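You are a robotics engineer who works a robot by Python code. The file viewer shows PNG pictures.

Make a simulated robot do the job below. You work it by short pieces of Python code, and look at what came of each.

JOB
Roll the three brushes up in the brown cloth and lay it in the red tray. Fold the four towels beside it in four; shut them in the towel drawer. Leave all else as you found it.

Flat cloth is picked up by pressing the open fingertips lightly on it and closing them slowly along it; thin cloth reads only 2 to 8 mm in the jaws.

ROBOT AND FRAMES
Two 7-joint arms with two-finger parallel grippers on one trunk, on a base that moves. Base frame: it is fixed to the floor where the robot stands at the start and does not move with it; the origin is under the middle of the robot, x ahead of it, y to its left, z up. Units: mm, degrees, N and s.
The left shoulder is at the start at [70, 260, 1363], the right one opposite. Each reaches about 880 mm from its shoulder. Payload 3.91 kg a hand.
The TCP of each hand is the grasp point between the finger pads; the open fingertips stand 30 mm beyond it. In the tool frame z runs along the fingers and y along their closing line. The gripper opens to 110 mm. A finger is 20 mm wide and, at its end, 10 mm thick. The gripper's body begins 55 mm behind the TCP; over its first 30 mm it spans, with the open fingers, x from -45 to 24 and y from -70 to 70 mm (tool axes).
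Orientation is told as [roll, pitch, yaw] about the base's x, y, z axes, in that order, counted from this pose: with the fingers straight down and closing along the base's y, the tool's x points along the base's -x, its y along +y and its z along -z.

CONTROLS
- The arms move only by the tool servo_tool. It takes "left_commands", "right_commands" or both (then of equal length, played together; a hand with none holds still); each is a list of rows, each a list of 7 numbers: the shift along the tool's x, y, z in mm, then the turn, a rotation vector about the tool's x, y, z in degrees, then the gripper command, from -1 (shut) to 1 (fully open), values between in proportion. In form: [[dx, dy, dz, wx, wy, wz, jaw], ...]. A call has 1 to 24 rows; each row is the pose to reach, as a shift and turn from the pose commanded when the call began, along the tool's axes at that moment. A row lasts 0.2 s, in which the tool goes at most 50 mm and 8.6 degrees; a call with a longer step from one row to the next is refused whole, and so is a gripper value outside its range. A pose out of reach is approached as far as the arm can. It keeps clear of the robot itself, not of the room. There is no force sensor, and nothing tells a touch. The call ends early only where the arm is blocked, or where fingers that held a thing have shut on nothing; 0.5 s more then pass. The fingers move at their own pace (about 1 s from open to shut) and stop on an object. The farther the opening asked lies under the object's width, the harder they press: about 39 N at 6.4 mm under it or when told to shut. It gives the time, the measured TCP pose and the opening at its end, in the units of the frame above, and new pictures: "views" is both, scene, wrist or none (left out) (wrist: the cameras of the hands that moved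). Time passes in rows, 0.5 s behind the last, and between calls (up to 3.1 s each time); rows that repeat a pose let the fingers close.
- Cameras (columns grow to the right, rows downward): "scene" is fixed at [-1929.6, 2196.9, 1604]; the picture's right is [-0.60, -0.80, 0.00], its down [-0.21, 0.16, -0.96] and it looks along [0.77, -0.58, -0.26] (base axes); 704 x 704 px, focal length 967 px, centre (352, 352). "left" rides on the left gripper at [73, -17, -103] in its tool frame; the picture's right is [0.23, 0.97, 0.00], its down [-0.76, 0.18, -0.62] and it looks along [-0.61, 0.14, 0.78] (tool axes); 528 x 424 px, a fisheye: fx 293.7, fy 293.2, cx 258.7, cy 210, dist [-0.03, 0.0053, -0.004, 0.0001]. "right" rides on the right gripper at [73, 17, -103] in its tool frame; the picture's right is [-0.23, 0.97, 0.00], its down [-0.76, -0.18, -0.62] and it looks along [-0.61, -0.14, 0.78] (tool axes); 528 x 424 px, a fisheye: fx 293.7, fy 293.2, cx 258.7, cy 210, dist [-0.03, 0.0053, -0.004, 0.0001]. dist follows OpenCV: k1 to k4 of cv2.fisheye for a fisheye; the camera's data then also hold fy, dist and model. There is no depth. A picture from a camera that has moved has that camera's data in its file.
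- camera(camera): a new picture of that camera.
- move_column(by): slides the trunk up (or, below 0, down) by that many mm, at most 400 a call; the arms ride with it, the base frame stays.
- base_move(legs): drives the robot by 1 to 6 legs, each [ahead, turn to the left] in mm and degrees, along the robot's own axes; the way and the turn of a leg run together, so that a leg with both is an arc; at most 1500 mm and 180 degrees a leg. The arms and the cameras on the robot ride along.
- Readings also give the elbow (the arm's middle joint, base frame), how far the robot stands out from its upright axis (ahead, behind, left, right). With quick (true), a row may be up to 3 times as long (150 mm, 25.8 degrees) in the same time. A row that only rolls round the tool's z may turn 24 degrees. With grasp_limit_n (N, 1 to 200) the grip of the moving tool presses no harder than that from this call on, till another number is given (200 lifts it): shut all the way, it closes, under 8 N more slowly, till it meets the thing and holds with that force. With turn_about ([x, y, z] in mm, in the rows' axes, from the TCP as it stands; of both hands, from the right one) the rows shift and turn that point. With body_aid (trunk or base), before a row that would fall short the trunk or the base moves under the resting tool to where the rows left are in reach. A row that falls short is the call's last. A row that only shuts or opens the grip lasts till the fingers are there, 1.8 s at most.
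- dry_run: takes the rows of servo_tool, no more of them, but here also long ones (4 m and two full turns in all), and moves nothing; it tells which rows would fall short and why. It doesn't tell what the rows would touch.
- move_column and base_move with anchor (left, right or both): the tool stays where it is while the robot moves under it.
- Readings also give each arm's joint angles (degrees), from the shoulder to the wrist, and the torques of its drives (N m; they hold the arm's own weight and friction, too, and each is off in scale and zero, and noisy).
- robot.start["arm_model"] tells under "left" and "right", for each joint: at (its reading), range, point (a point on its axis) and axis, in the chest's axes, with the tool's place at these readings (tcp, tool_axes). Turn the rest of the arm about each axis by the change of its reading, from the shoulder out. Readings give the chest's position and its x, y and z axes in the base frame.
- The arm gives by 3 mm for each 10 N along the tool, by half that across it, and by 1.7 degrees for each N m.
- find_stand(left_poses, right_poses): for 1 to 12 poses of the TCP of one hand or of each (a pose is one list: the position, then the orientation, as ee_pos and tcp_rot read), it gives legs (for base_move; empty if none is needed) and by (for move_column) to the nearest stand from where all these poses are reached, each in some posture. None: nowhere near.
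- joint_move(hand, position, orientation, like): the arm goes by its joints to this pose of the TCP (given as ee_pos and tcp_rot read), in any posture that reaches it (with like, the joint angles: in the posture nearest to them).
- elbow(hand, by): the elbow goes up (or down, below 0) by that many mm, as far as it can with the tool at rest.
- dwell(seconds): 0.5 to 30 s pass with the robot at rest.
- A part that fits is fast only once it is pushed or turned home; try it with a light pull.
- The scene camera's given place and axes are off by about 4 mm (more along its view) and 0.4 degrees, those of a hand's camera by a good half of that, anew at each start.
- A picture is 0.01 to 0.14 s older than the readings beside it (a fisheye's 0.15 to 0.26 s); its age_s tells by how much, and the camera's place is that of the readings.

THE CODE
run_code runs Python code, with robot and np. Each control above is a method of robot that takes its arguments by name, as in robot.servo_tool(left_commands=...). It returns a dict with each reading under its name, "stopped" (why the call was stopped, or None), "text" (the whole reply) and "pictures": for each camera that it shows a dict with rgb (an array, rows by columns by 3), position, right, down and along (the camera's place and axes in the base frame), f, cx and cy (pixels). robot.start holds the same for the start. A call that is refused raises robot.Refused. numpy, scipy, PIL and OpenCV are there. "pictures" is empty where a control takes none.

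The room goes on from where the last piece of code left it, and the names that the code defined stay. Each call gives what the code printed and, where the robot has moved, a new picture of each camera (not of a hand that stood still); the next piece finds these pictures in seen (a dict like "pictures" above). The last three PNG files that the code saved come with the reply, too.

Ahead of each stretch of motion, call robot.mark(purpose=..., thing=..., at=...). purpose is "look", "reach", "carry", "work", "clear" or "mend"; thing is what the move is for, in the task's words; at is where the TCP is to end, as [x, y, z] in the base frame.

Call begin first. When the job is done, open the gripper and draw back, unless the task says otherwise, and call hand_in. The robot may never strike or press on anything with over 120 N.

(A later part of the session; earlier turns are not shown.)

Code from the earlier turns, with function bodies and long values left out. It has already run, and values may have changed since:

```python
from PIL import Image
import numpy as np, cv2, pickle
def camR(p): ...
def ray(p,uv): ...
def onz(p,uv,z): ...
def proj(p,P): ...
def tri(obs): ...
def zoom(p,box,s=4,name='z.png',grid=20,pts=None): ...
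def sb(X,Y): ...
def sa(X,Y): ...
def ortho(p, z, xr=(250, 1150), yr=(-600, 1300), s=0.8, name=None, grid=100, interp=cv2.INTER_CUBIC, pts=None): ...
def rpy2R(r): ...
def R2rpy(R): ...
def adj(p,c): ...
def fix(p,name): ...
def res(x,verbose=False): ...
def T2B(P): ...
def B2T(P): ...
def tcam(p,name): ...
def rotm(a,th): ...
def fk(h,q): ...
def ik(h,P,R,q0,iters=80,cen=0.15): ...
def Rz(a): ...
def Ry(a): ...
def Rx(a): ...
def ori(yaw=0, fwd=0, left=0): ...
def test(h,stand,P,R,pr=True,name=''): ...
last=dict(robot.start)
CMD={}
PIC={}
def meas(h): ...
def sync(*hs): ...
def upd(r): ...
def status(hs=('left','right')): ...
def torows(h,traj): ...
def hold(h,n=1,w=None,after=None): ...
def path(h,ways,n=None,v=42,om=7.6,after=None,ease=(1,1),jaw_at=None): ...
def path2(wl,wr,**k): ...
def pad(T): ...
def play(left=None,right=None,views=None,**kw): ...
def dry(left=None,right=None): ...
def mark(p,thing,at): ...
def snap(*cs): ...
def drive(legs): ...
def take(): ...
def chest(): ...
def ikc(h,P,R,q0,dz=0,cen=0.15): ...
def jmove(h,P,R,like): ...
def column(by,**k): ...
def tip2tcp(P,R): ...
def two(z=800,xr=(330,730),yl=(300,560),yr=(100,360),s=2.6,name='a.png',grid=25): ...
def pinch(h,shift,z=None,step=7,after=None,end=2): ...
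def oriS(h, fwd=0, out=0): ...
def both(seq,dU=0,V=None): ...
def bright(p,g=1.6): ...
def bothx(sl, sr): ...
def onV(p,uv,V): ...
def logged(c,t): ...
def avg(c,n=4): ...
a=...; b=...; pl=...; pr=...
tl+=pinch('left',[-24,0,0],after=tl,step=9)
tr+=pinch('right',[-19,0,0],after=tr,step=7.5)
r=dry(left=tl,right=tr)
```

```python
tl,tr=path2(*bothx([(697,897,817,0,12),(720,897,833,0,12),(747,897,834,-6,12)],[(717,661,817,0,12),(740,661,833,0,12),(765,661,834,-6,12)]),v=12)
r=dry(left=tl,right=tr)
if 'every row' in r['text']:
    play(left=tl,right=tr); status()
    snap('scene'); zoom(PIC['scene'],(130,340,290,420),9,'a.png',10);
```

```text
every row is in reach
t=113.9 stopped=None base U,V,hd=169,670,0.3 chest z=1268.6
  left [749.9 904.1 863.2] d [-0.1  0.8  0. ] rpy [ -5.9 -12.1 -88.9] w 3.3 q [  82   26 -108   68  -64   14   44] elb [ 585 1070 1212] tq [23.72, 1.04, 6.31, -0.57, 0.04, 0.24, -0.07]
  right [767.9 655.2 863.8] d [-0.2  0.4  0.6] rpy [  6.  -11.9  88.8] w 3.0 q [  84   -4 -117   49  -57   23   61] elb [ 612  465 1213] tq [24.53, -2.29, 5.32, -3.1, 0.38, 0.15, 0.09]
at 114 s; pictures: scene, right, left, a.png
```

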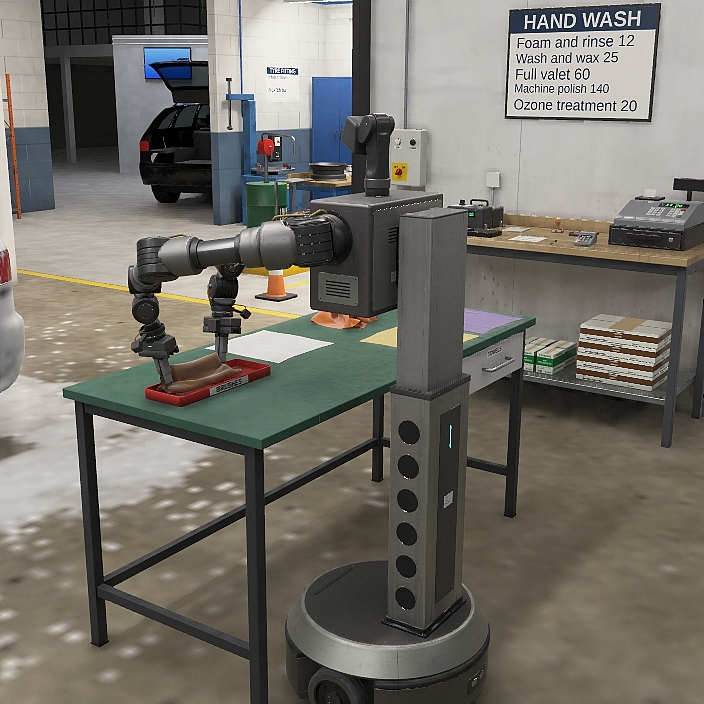

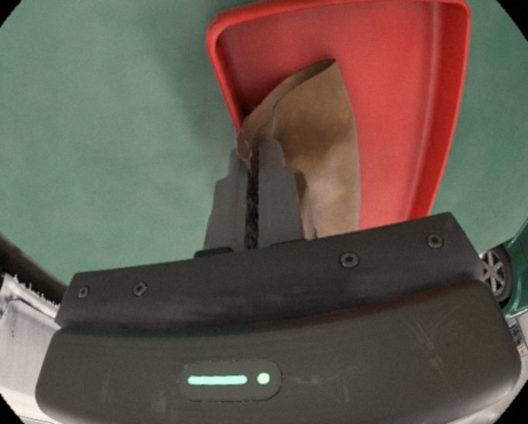

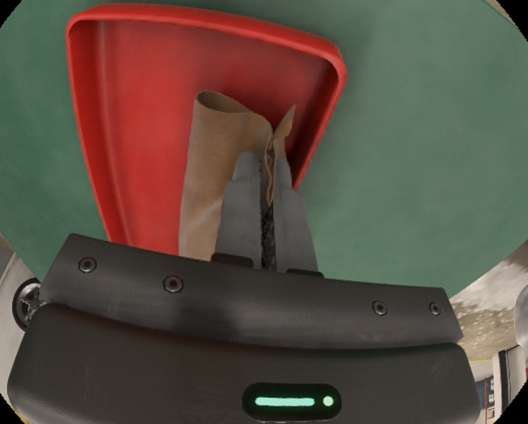

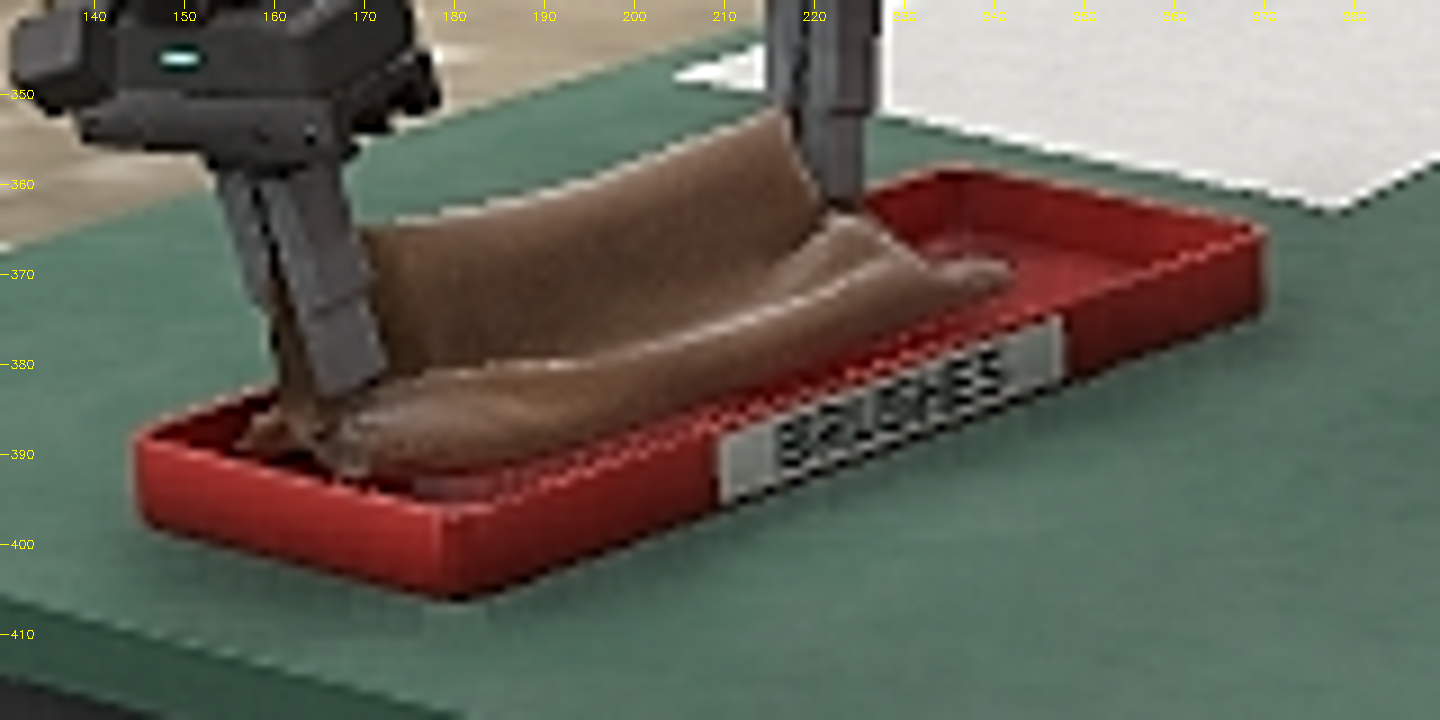

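```python
tl,tr=path2(*bothx([(749,897,836,-6,12,18)],[(766,661,836,-6,12,18)]),n=2)
a,b=path2(*bothx([(772,897,842,-4,12,18),(792,897,850,0,12,18),(785,885,885,0,14,18),(745,860,885,0,16,14)],[(783,661,842,-4,12,18),(800,661,850,0,12,18),(790,672,885,0,14,18),(745,697,885,0,16,14)]),v=20,after=(tl,tr)); tl+=a; tr+=b
r=dry(left=tl,right=tr)
if 'every row' in r['text']:
    mark('clear','rolled brown cloth',(745,868,914))
    play(left=tl,right=tr); status()
    snap('scene'); zoom(PIC['scene'],(130,340,290,420),9,'a.png',10);
```

```text
every row is in reach
t=116.7 stopped=None base U,V,hd=169,670,0.3 chest z=1269.3
  left [744.5 868.8 913.8] d [-0.5  0.5 -0. ] rpy [  0.1 -15.8 -90.1] w 14.4 q [  86   30 -103   83  -62    8   53] elb [ 577 1095 1237] tq [21.99, 0.62, 7.57, -0.56, 0.23, 0.37, -0.07]
  right [744.8 689.6 914.1] d [-0.2  0.9  0.3] rpy [  0.1 -15.9  90. ] w 14.1 q [  88    2 -110   70  -56   10   71] elb [ 619  429 1246] tq [24.2, -1.84, 7.68, -1.63, 0.61, 0.13, 0.02]
at 117 s; pictures: scene, right, left, a.png
```

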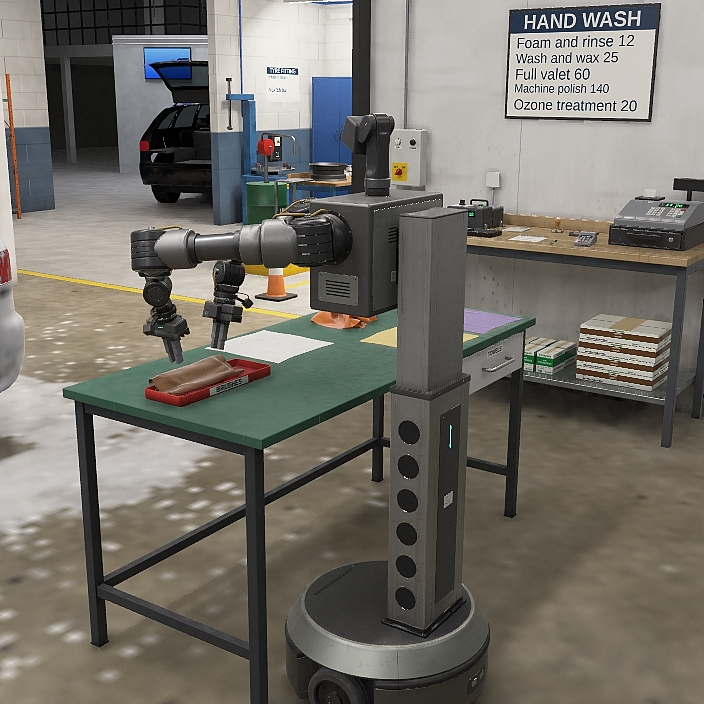

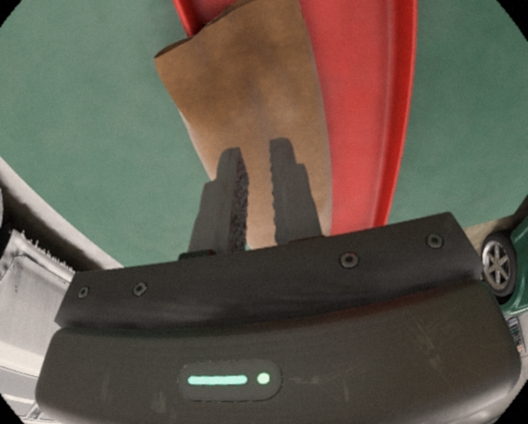

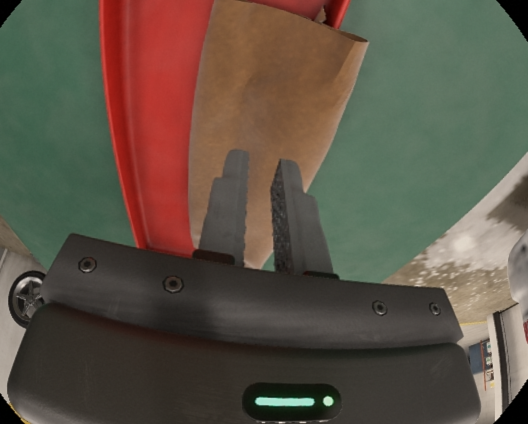

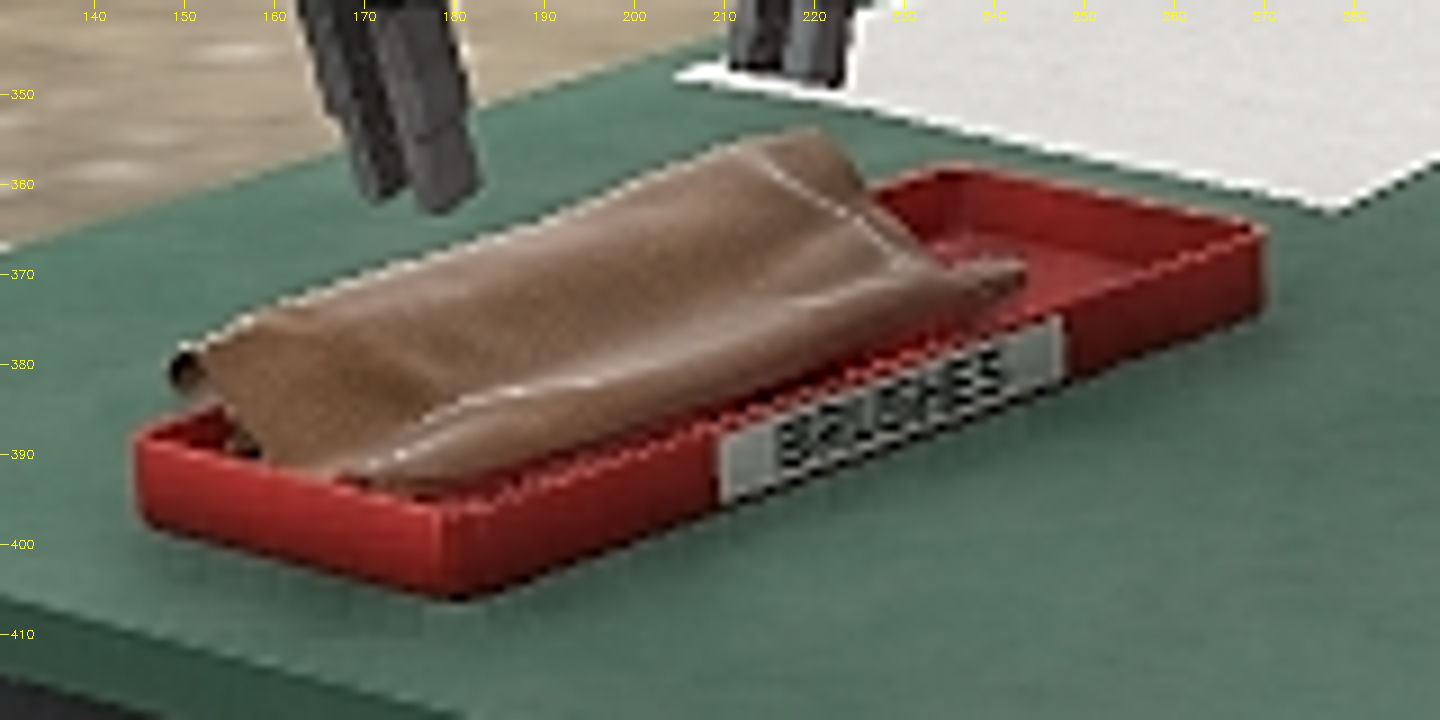

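```python
take()
a=ortho(bright(PIC['left']),814,xr=(620,820),yr=(740,950),s=4,grid=25);b=ortho(bright(PIC['right']),814,xr=(620,820),yr=(610,820),s=4,grid=25)
Image.fromarray(np.hstack([a,b])).save('a.png')
print(onz(PIC['left'],[(213,2),(196,90),(188,170),(191,240)],814),'\n',onz(PIC['right'],[(299,2),(321,90),(331,170),(332,230)],814))
```

```text
[[697.1 923.6 814. ]
 [694.1 857.4 814. ]
 [692.7 772.6 814. ]
 [699.2 645.  814. ]] 
 [[703.6 641.5 814. ]
 [697.8 710.  814. ]
 [694.8 798.2 814. ]
 [695.7 907.8 814. ]]
at 117 s; pictures: a.png
```

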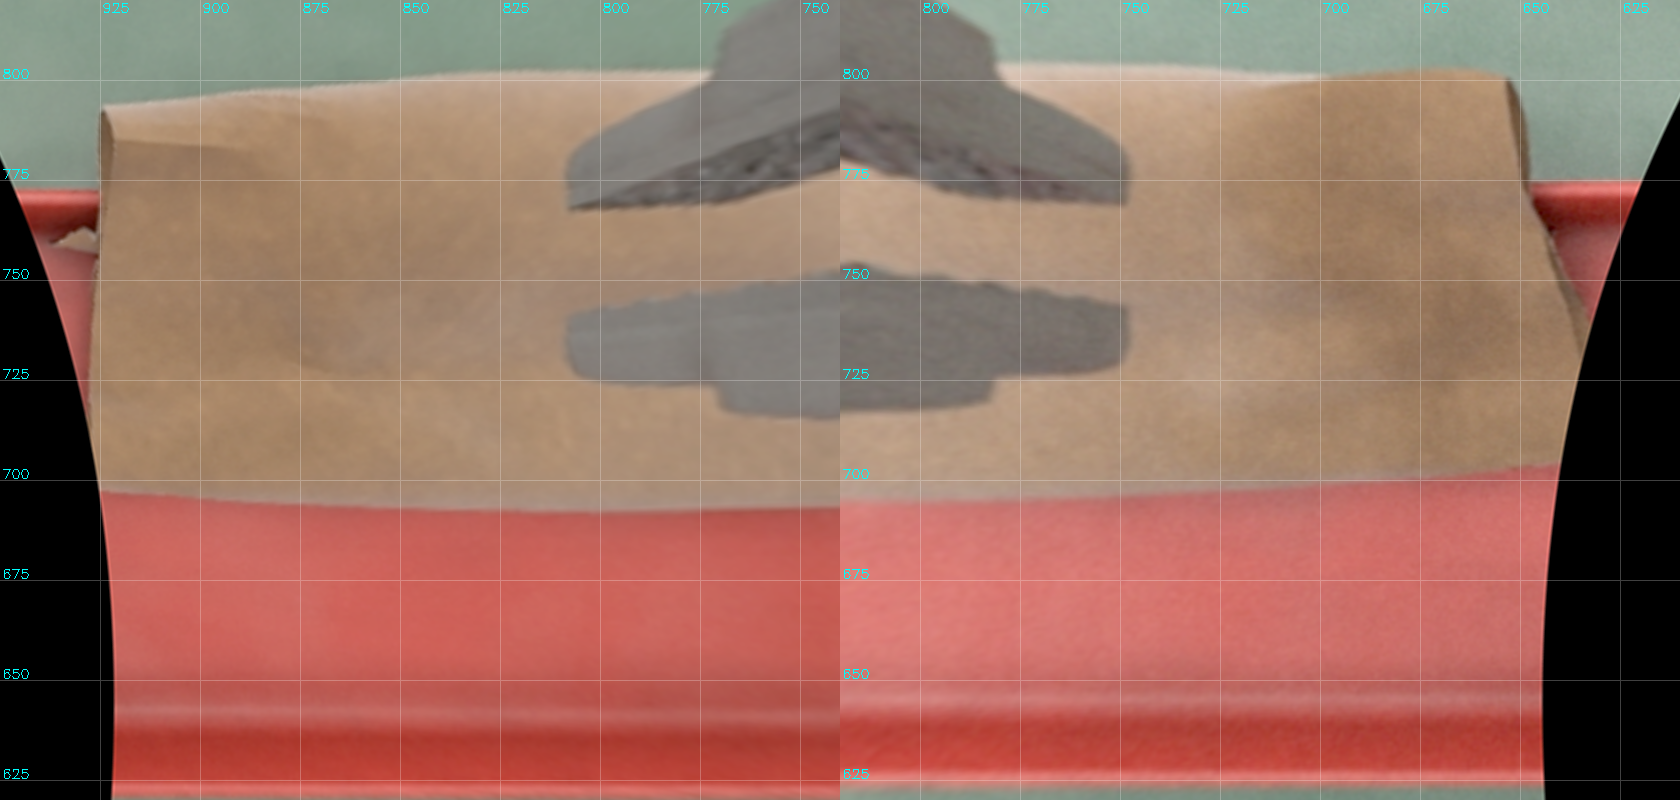

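```python
VL,VR=841,717
tl,tr=path2(*both([(749,850,0,17,4),(749,825,0,17,0)]),v=16)
r=dry(left=tl,right=tr)
mark('work','rolled brown cloth',(652,850,853))
play(left=tl,right=tr); status()
if max(meas(h)[0][2]-CMD[h][0][2] for h in CMD)<7:
    tl,tr=path2(*both([(700,825,0,17,0)]),v=10)
    play(left=tl,right=tr); status()
snap('scene'); zoom(PIC['scene'],(130,340,290,420),9,'a.png',10);
```

```text
every row is in reach
t=118.2 stopped=None base U,V,hd=169,670,0.3 chest z=1269.5
  left [749.7 850.  856.5] d [0.7 0.2 2.8] rpy [  0.4 -17.1 -90.2] w 0.0 q [  79   26 -104   75  -56    6   49] elb [ 582 1071 1197] tq [19.39, 0.86, 5.19, 0.15, 0.01, 0.23, -0.08]
  right [748.8 709.2 856.3] d [-0.2  1.   2.6] rpy [ -0.2 -17.3  90.1] w 0.0 q [  81   -3 -112   59  -51   11   66] elb [ 611  459 1201] tq [21.58, -2.9, 5.87, -1.38, 0.35, 0.06, 0.01]
t=120.0 stopped=None base U,V,hd=169,670,0.3 chest z=1268.7
  left [700.8 849.8 856.4] d [0.8 0.  2.7] rpy [  0.5 -17.1 -90.2] w 0.0 q [  79   31 -104   89  -55    0   56] elb [ 567 1103 1195] tq [17.84, 1.52, 5.54, 1.03, -0.27, 0.16, -0.03]
  right [700.6 708.8 856. ] d [0.6 0.6 2.3] rpy [ -0.2 -17.1  90. ] w 0.0 q [  82    2 -111   74  -51    2   74] elb [ 614  432 1202] tq [19.56, -1.29, 6.08, -0.42, -0.06, 0.22, 0.07]
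at 120 s; pictures: scene, right, left, a.png
```

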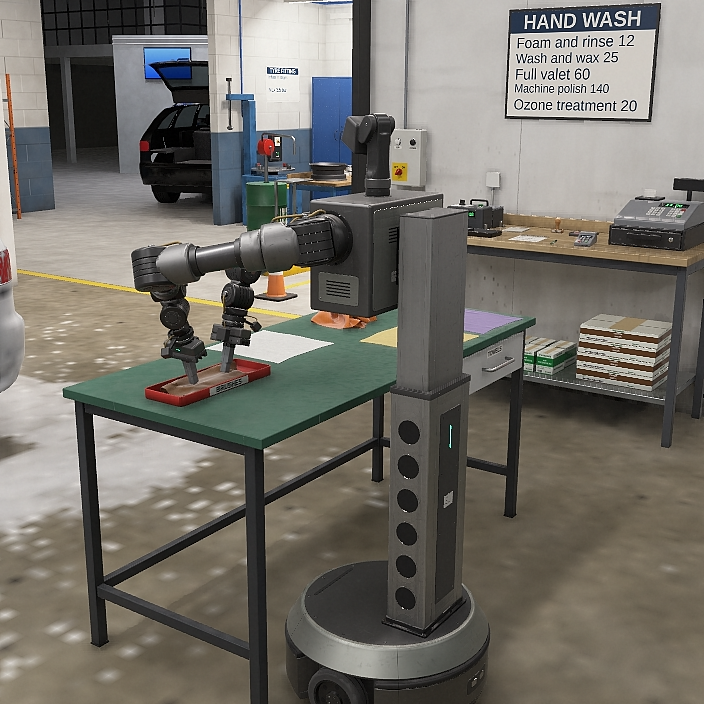

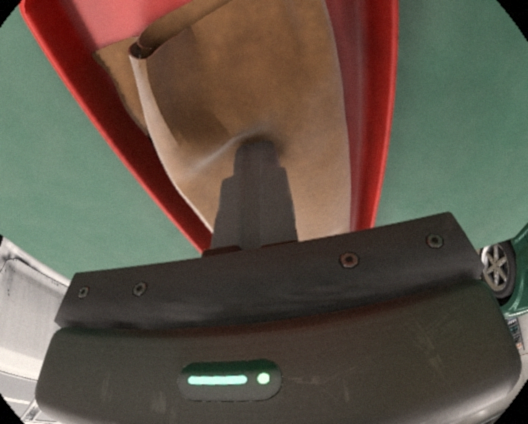

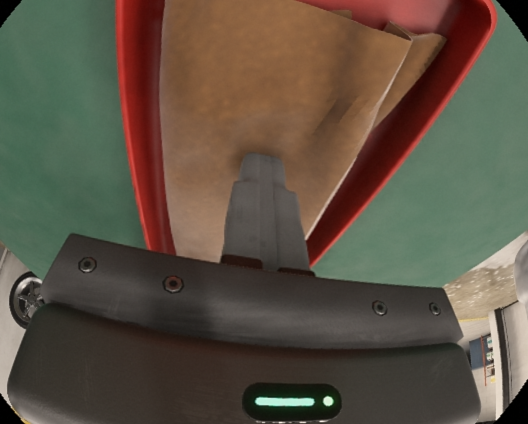

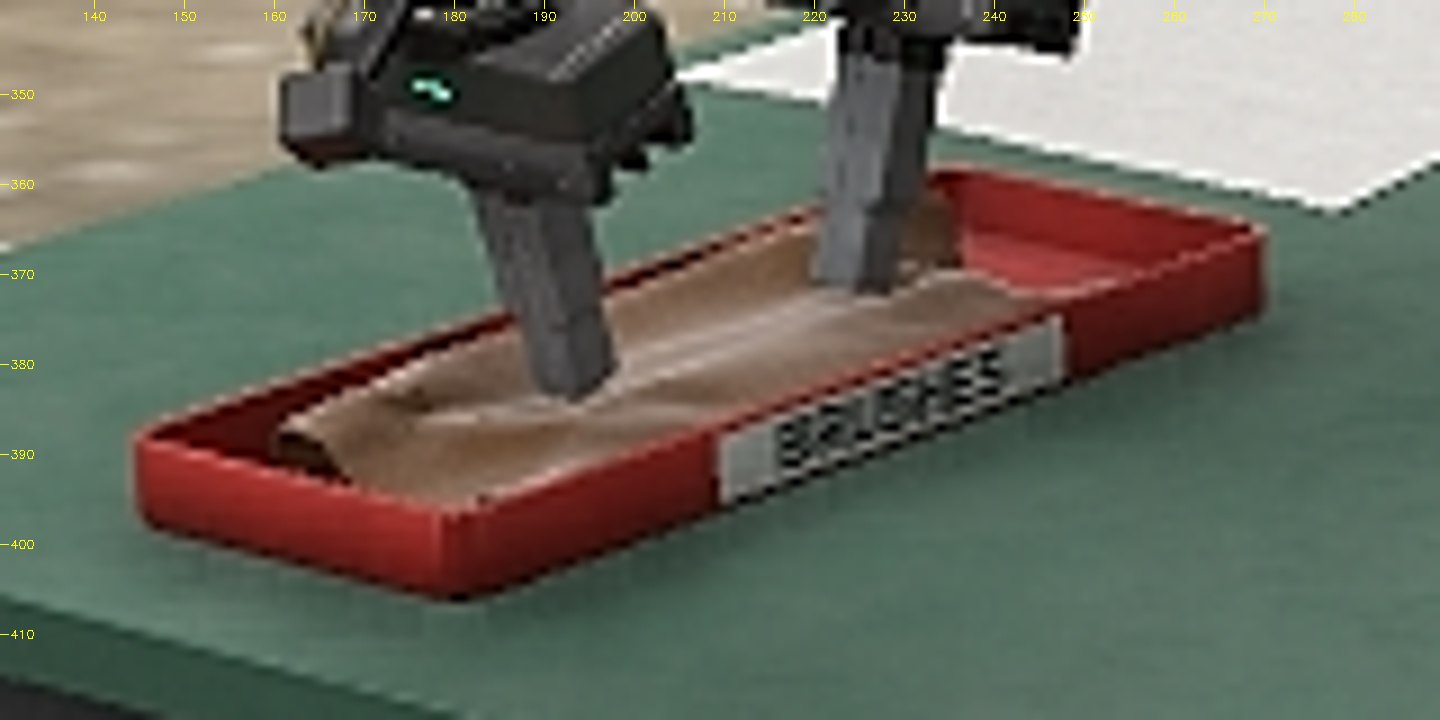

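```python
take()
a=ortho(bright(PIC['left']),814,xr=(610,790),yr=(750,950),s=4,grid=25);b=ortho(bright(PIC['right']),814,xr=(610,790),yr=(610,810),s=4,grid=25)
Image.fromarray(np.hstack([a,b])).save('a.png')
print(onz(PIC['left'],[(165,2),(160,90),(163,170),(173,245)],814),'\n',onz(PIC['right'],[(325,2),(343,90),(350,170),(351,225)],814))
```

```text
[[643.6 916.9 814. ]
 [643.2 871.6 814. ]
 [643.8 812.5 814. ]
 [647.4 710.2 814. ]] 
 [[657.8 647.3 814. ]
 [653.2 694.1 814. ]
 [649.4 756.2 814. ]
 [645.7 828.  814. ]]
at 120 s; pictures: a.png
```

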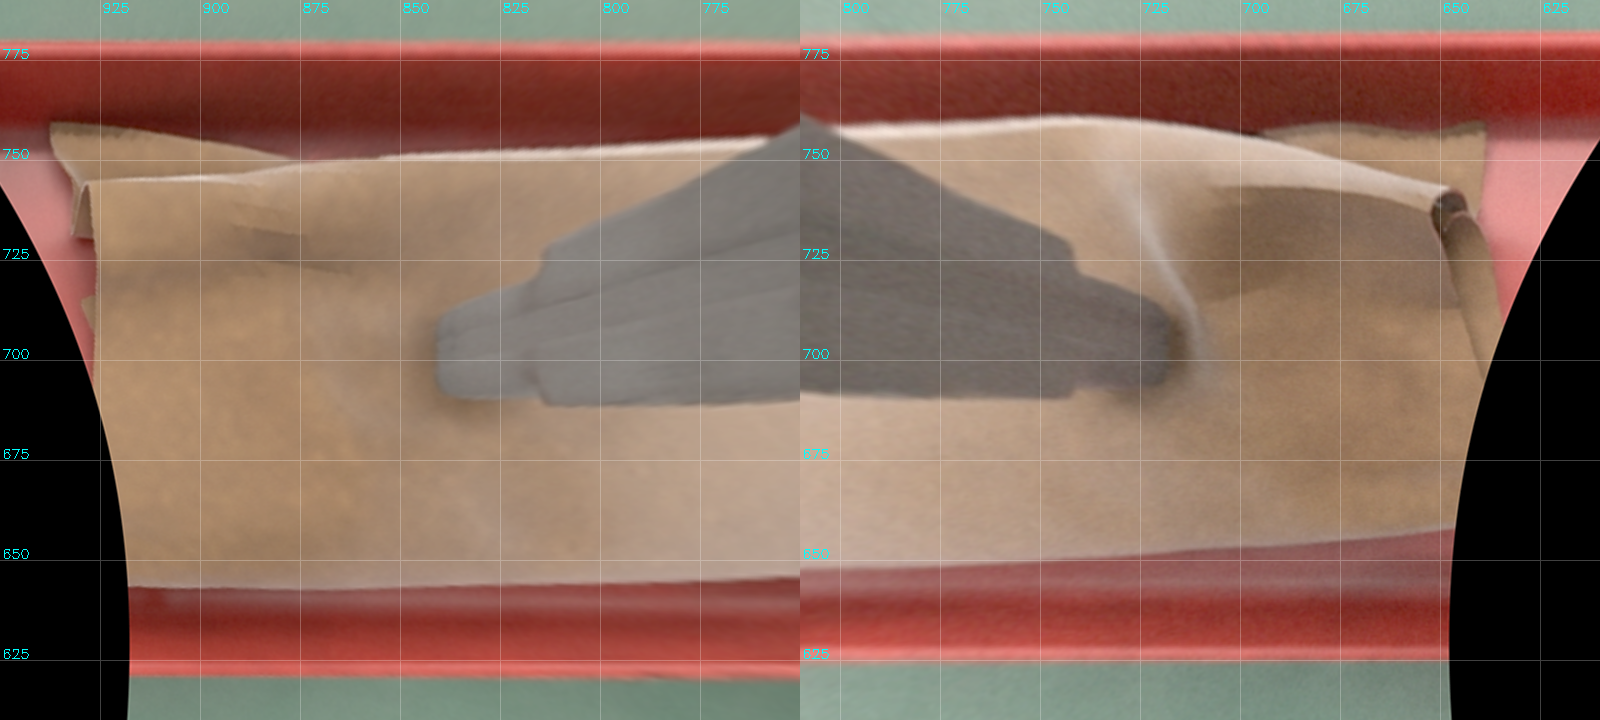

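```python
mark('mend','rolled brown cloth',(698,899,837))
tl,tr=path2(*bothx([(701,848,848,0,17,10),(699,902,856,0,20,28)],[(703,710,848,0,17,10),(716,662,856,0,20,28)]),v=18)
play(left=tl,right=tr); status()
pl=avg('left',2); pr=avg('right',2)
a=zoom(bright(pl,2.2),(130,30,370,260),4,None,20);b=zoom(bright(pr,2.2),(150,20,390,250),4,None,20)
Image.fromarray(np.hstack([a,b])).save('b.png')
a=ortho(bright(PIC['left']),810,xr=(610,790),yr=(780,980),s=4,grid=25);b=ortho(bright(PIC['right']),810,xr=(610,790),yr=(580,780),s=4,grid=25)
Image.fromarray(np.hstack([a,b])).save('a.png')
```

```text
t=121.9 stopped=None base U,V,hd=169,670,0.3 chest z=1268.7
  left [699.3 912.7 884.2] d [0.3 0.4 0. ] rpy [  0.  -20.1 -90. ] w 27.4 q [  81   41 -102   92  -56    5   50] elb [ 537 1156 1213] tq [20.08, 1.65, 7.65, 0.74, 0.28, 0.25, -0.05]
  right [716.1 652.6 884.3] d [0.1 0.8 0.1] rpy [  0.  -19.8  90. ] w 28.1 q [  84   12 -109   81  -51    4   71] elb [ 615  367 1219] tq [23.22, -1.83, 8.41, -1.11, 0.67, 0.07, 0.0]
at 122 s; pictures: scene, right, left, b.png, a.png
```

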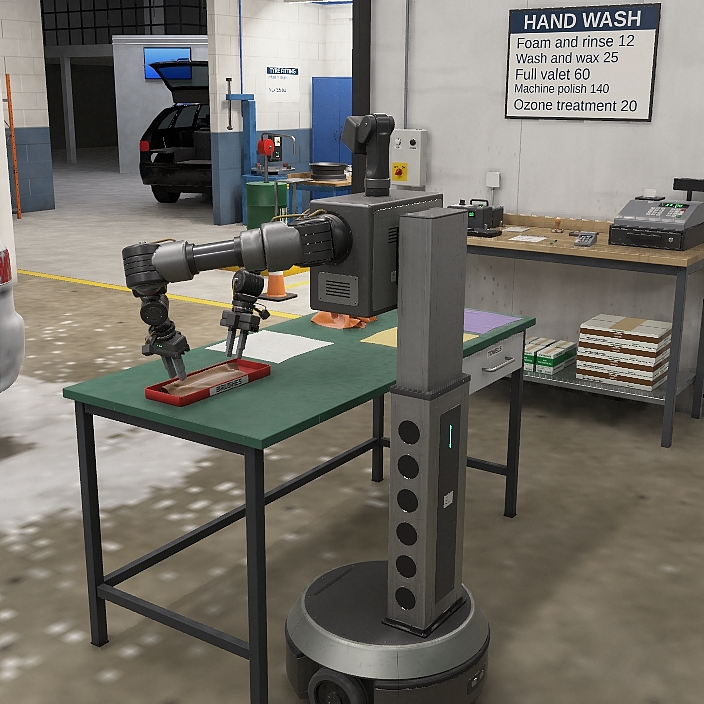

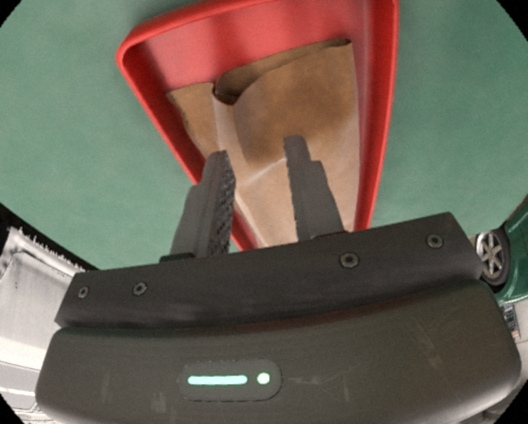

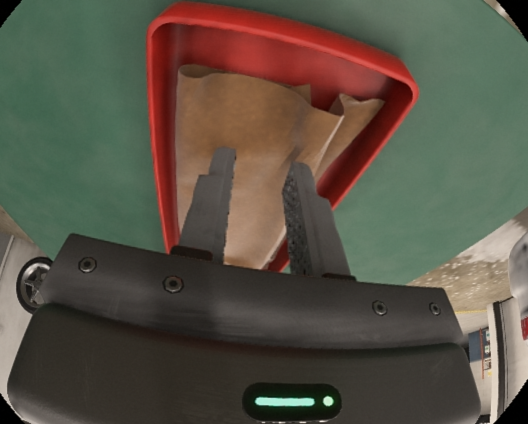

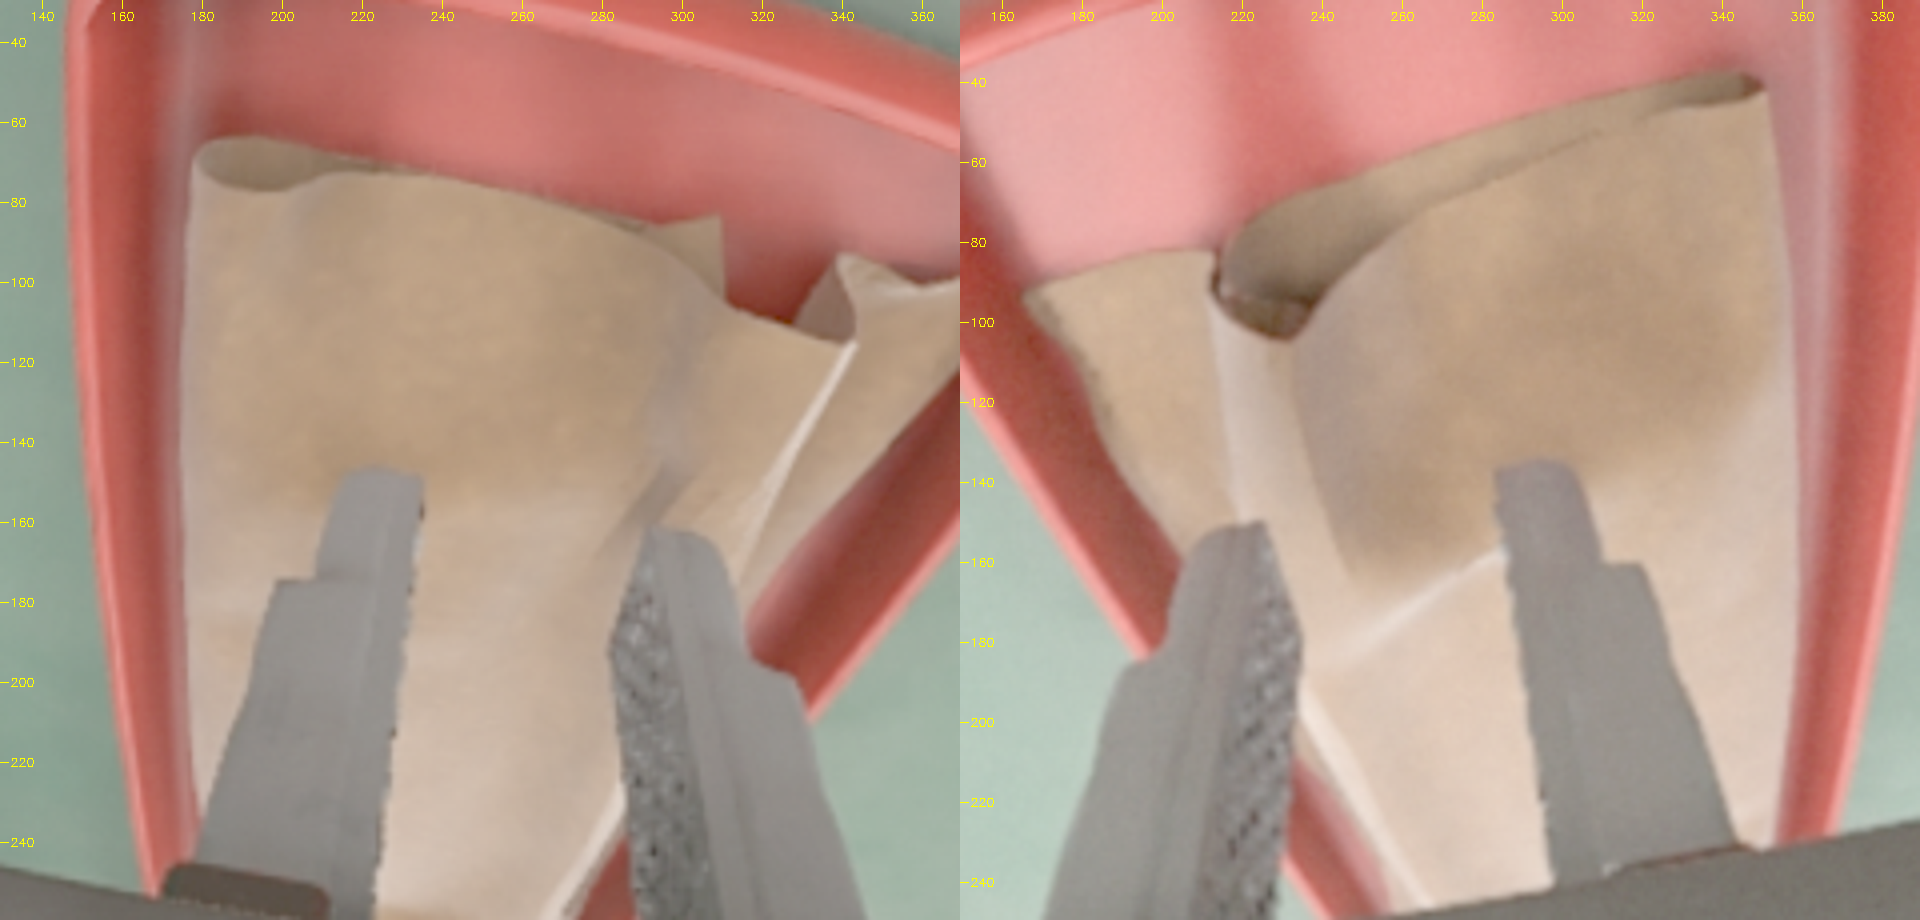

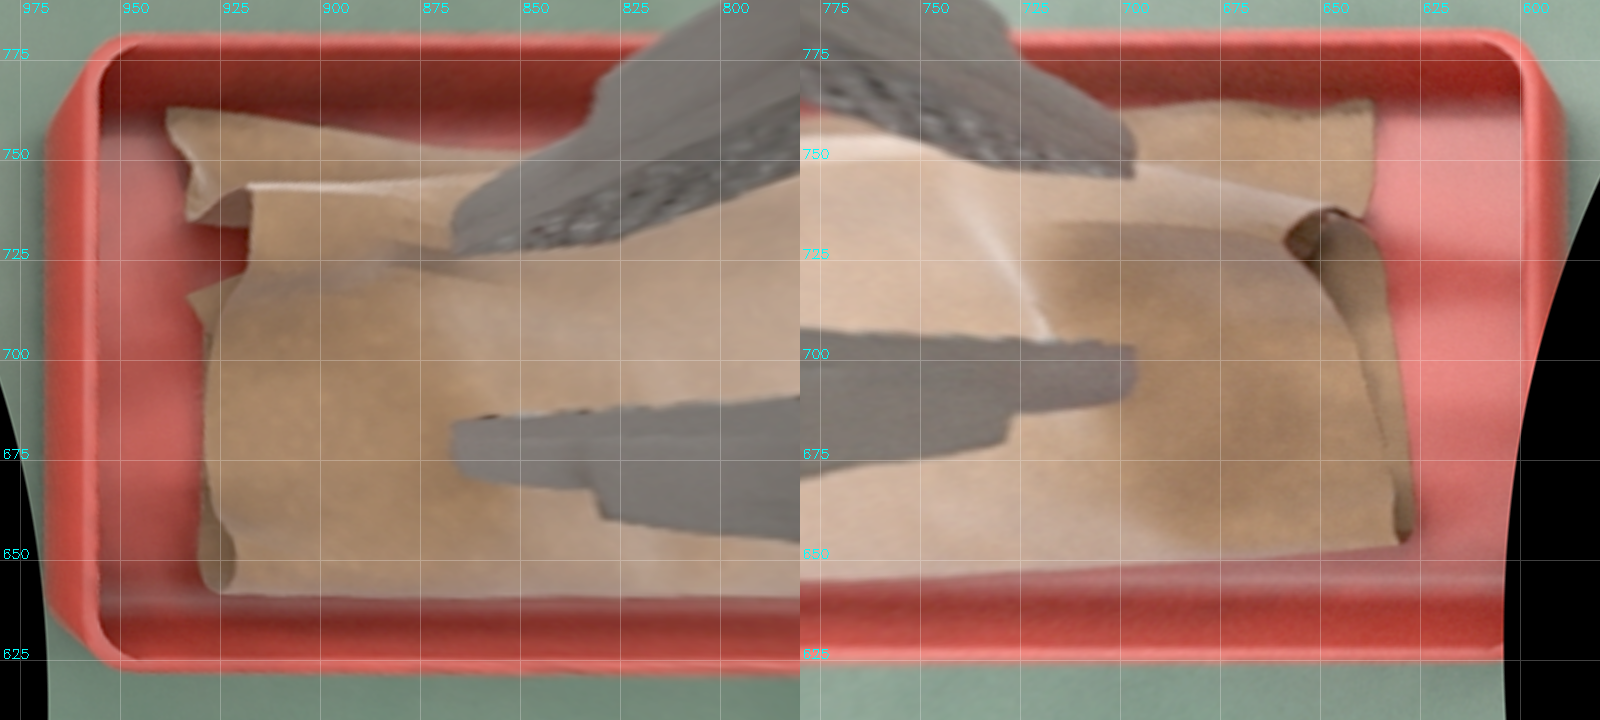

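```python
tl,tr=path2(*bothx([(698,898,830,0,12,28),(698,897,805.5,0,5,28)],[(708,665,830,0,12,28),(708,666,805.5,0,5,28)]),v=13)
tl+=hold('left',1,None,tl); tr+=hold('right',1,None,tr)
tl+=pinch('left',[0,0,0],after=tl,step=5); tr+=pinch('right',[0,0,0],after=tr,step=5)
play(left=tl,right=tr); status()
if min(last['left_grip_width'],last['right_grip_width'])>2.8:
    tl,tr=path2(*bothx([(690,897,850,0,5),(672,897,895,0,5),(660,897,925,0,5)],[(696,666,850,0,5),(674,666,895,0,5),(660,666,925,0,5)]),v=16)
    play(left=tl,right=tr); status()
snap('scene'); zoom(PIC['scene'],(130,310,290,420),9,'a.png',10);
```

```text
t=130.1 stopped=None base U,V,hd=169,670,0.3 chest z=1269.8
  left [698.4 899.8 837.3] d [0.4 0.2 1.9] rpy [  0.3  -4.7 -89.8] w 1.9 q [  80   29 -109   87  -62   -5   57] elb [ 572 1094 1201] tq [18.97, 1.22, 5.46, -0.18, -0.09, 0.2, -0.12]
  right [708.3 663.7 837.1] d [0.3 0.3 1.7] rpy [-0.2 -5.2 89.9] w 2.2 q [  82   -2 -116   69  -58    3   74] elb [ 613  452 1207] tq [21.54, -2.12, 6.11, -1.6, 0.2, -0.03, -0.01]
at 130 s; pictures: scene, right, left, a.png
```

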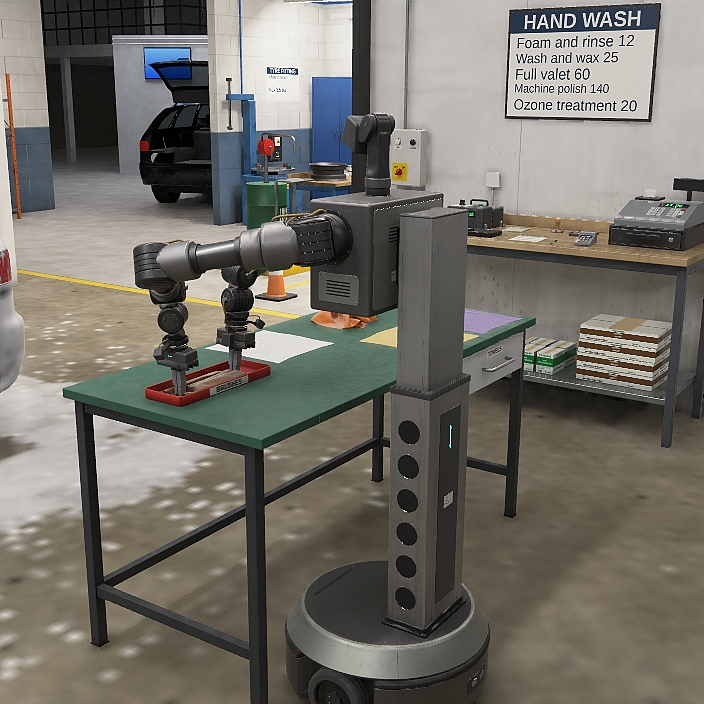

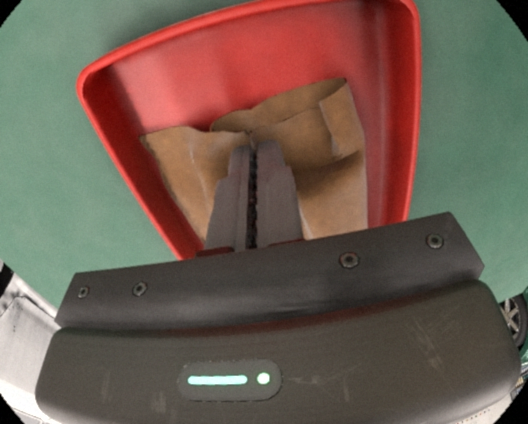

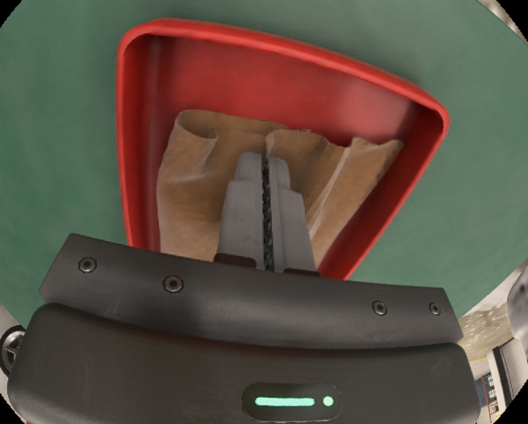

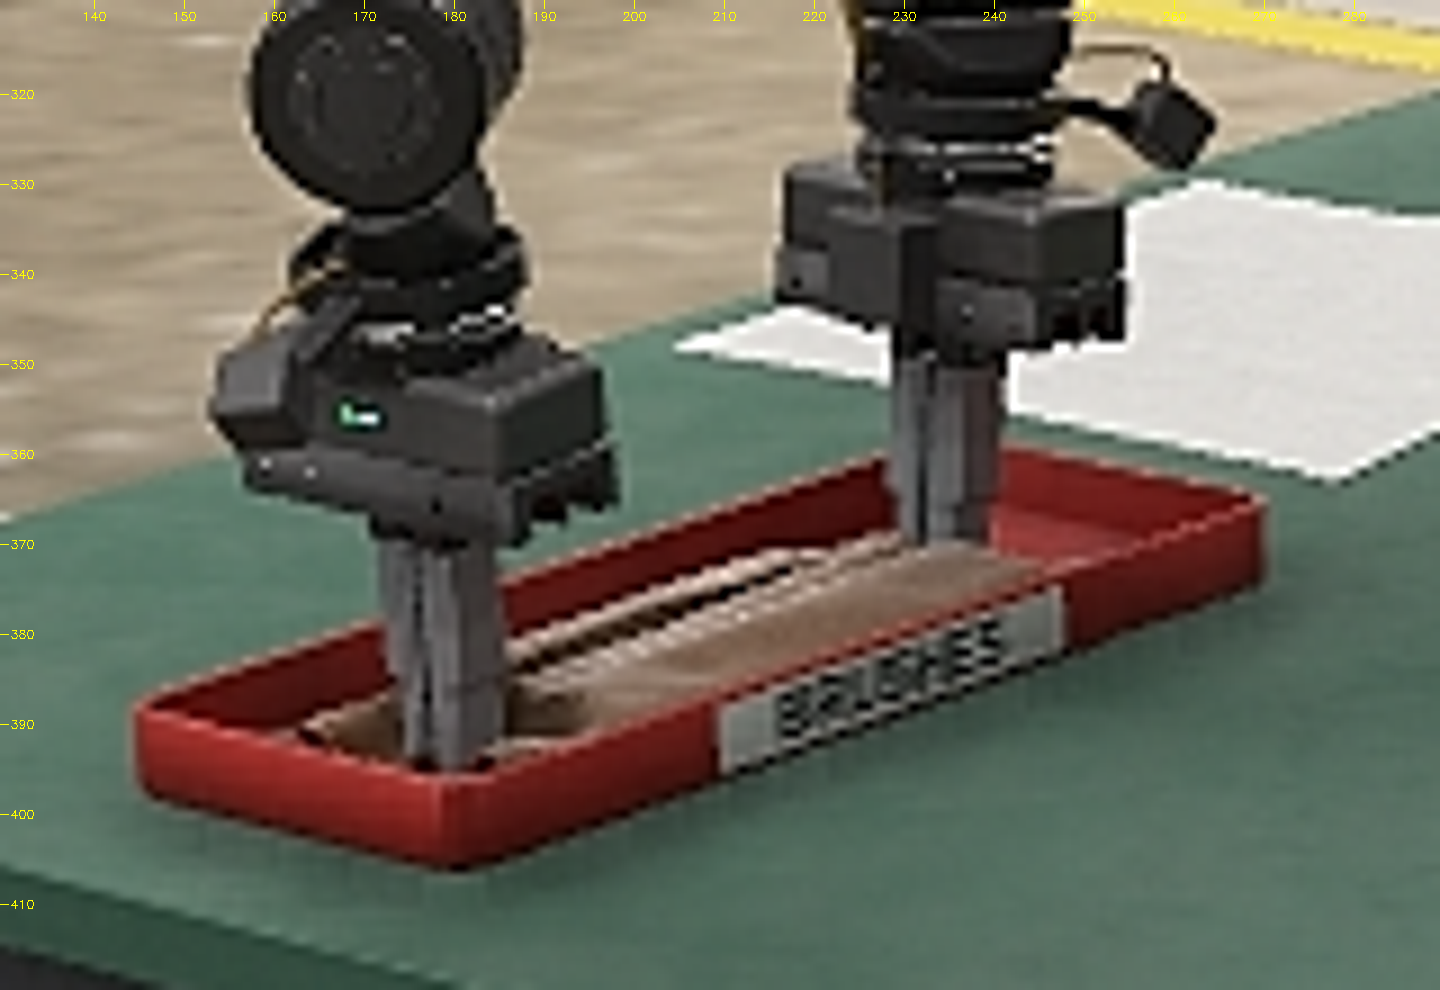

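```python
pl=avg('left',2); pr=avg('right',2)
a=zoom(bright(pl,2.2),(150,90,410,260),6,None,20);b=zoom(bright(pr,2.2),(125,60,385,250),6,None,20)
Image.fromarray(np.vstack([a,b])).save('b.png')
a=ortho(bright(PIC['left']),806,xr=(620,780),yr=(820,970),s=5,grid=10);b=ortho(bright(PIC['right']),806,xr=(620,780),yr=(600,750),s=5,grid=10)
Image.fromarray(np.hstack([a,b])).save('a.png')
```

```text
at 130 s; pictures: a.png
```

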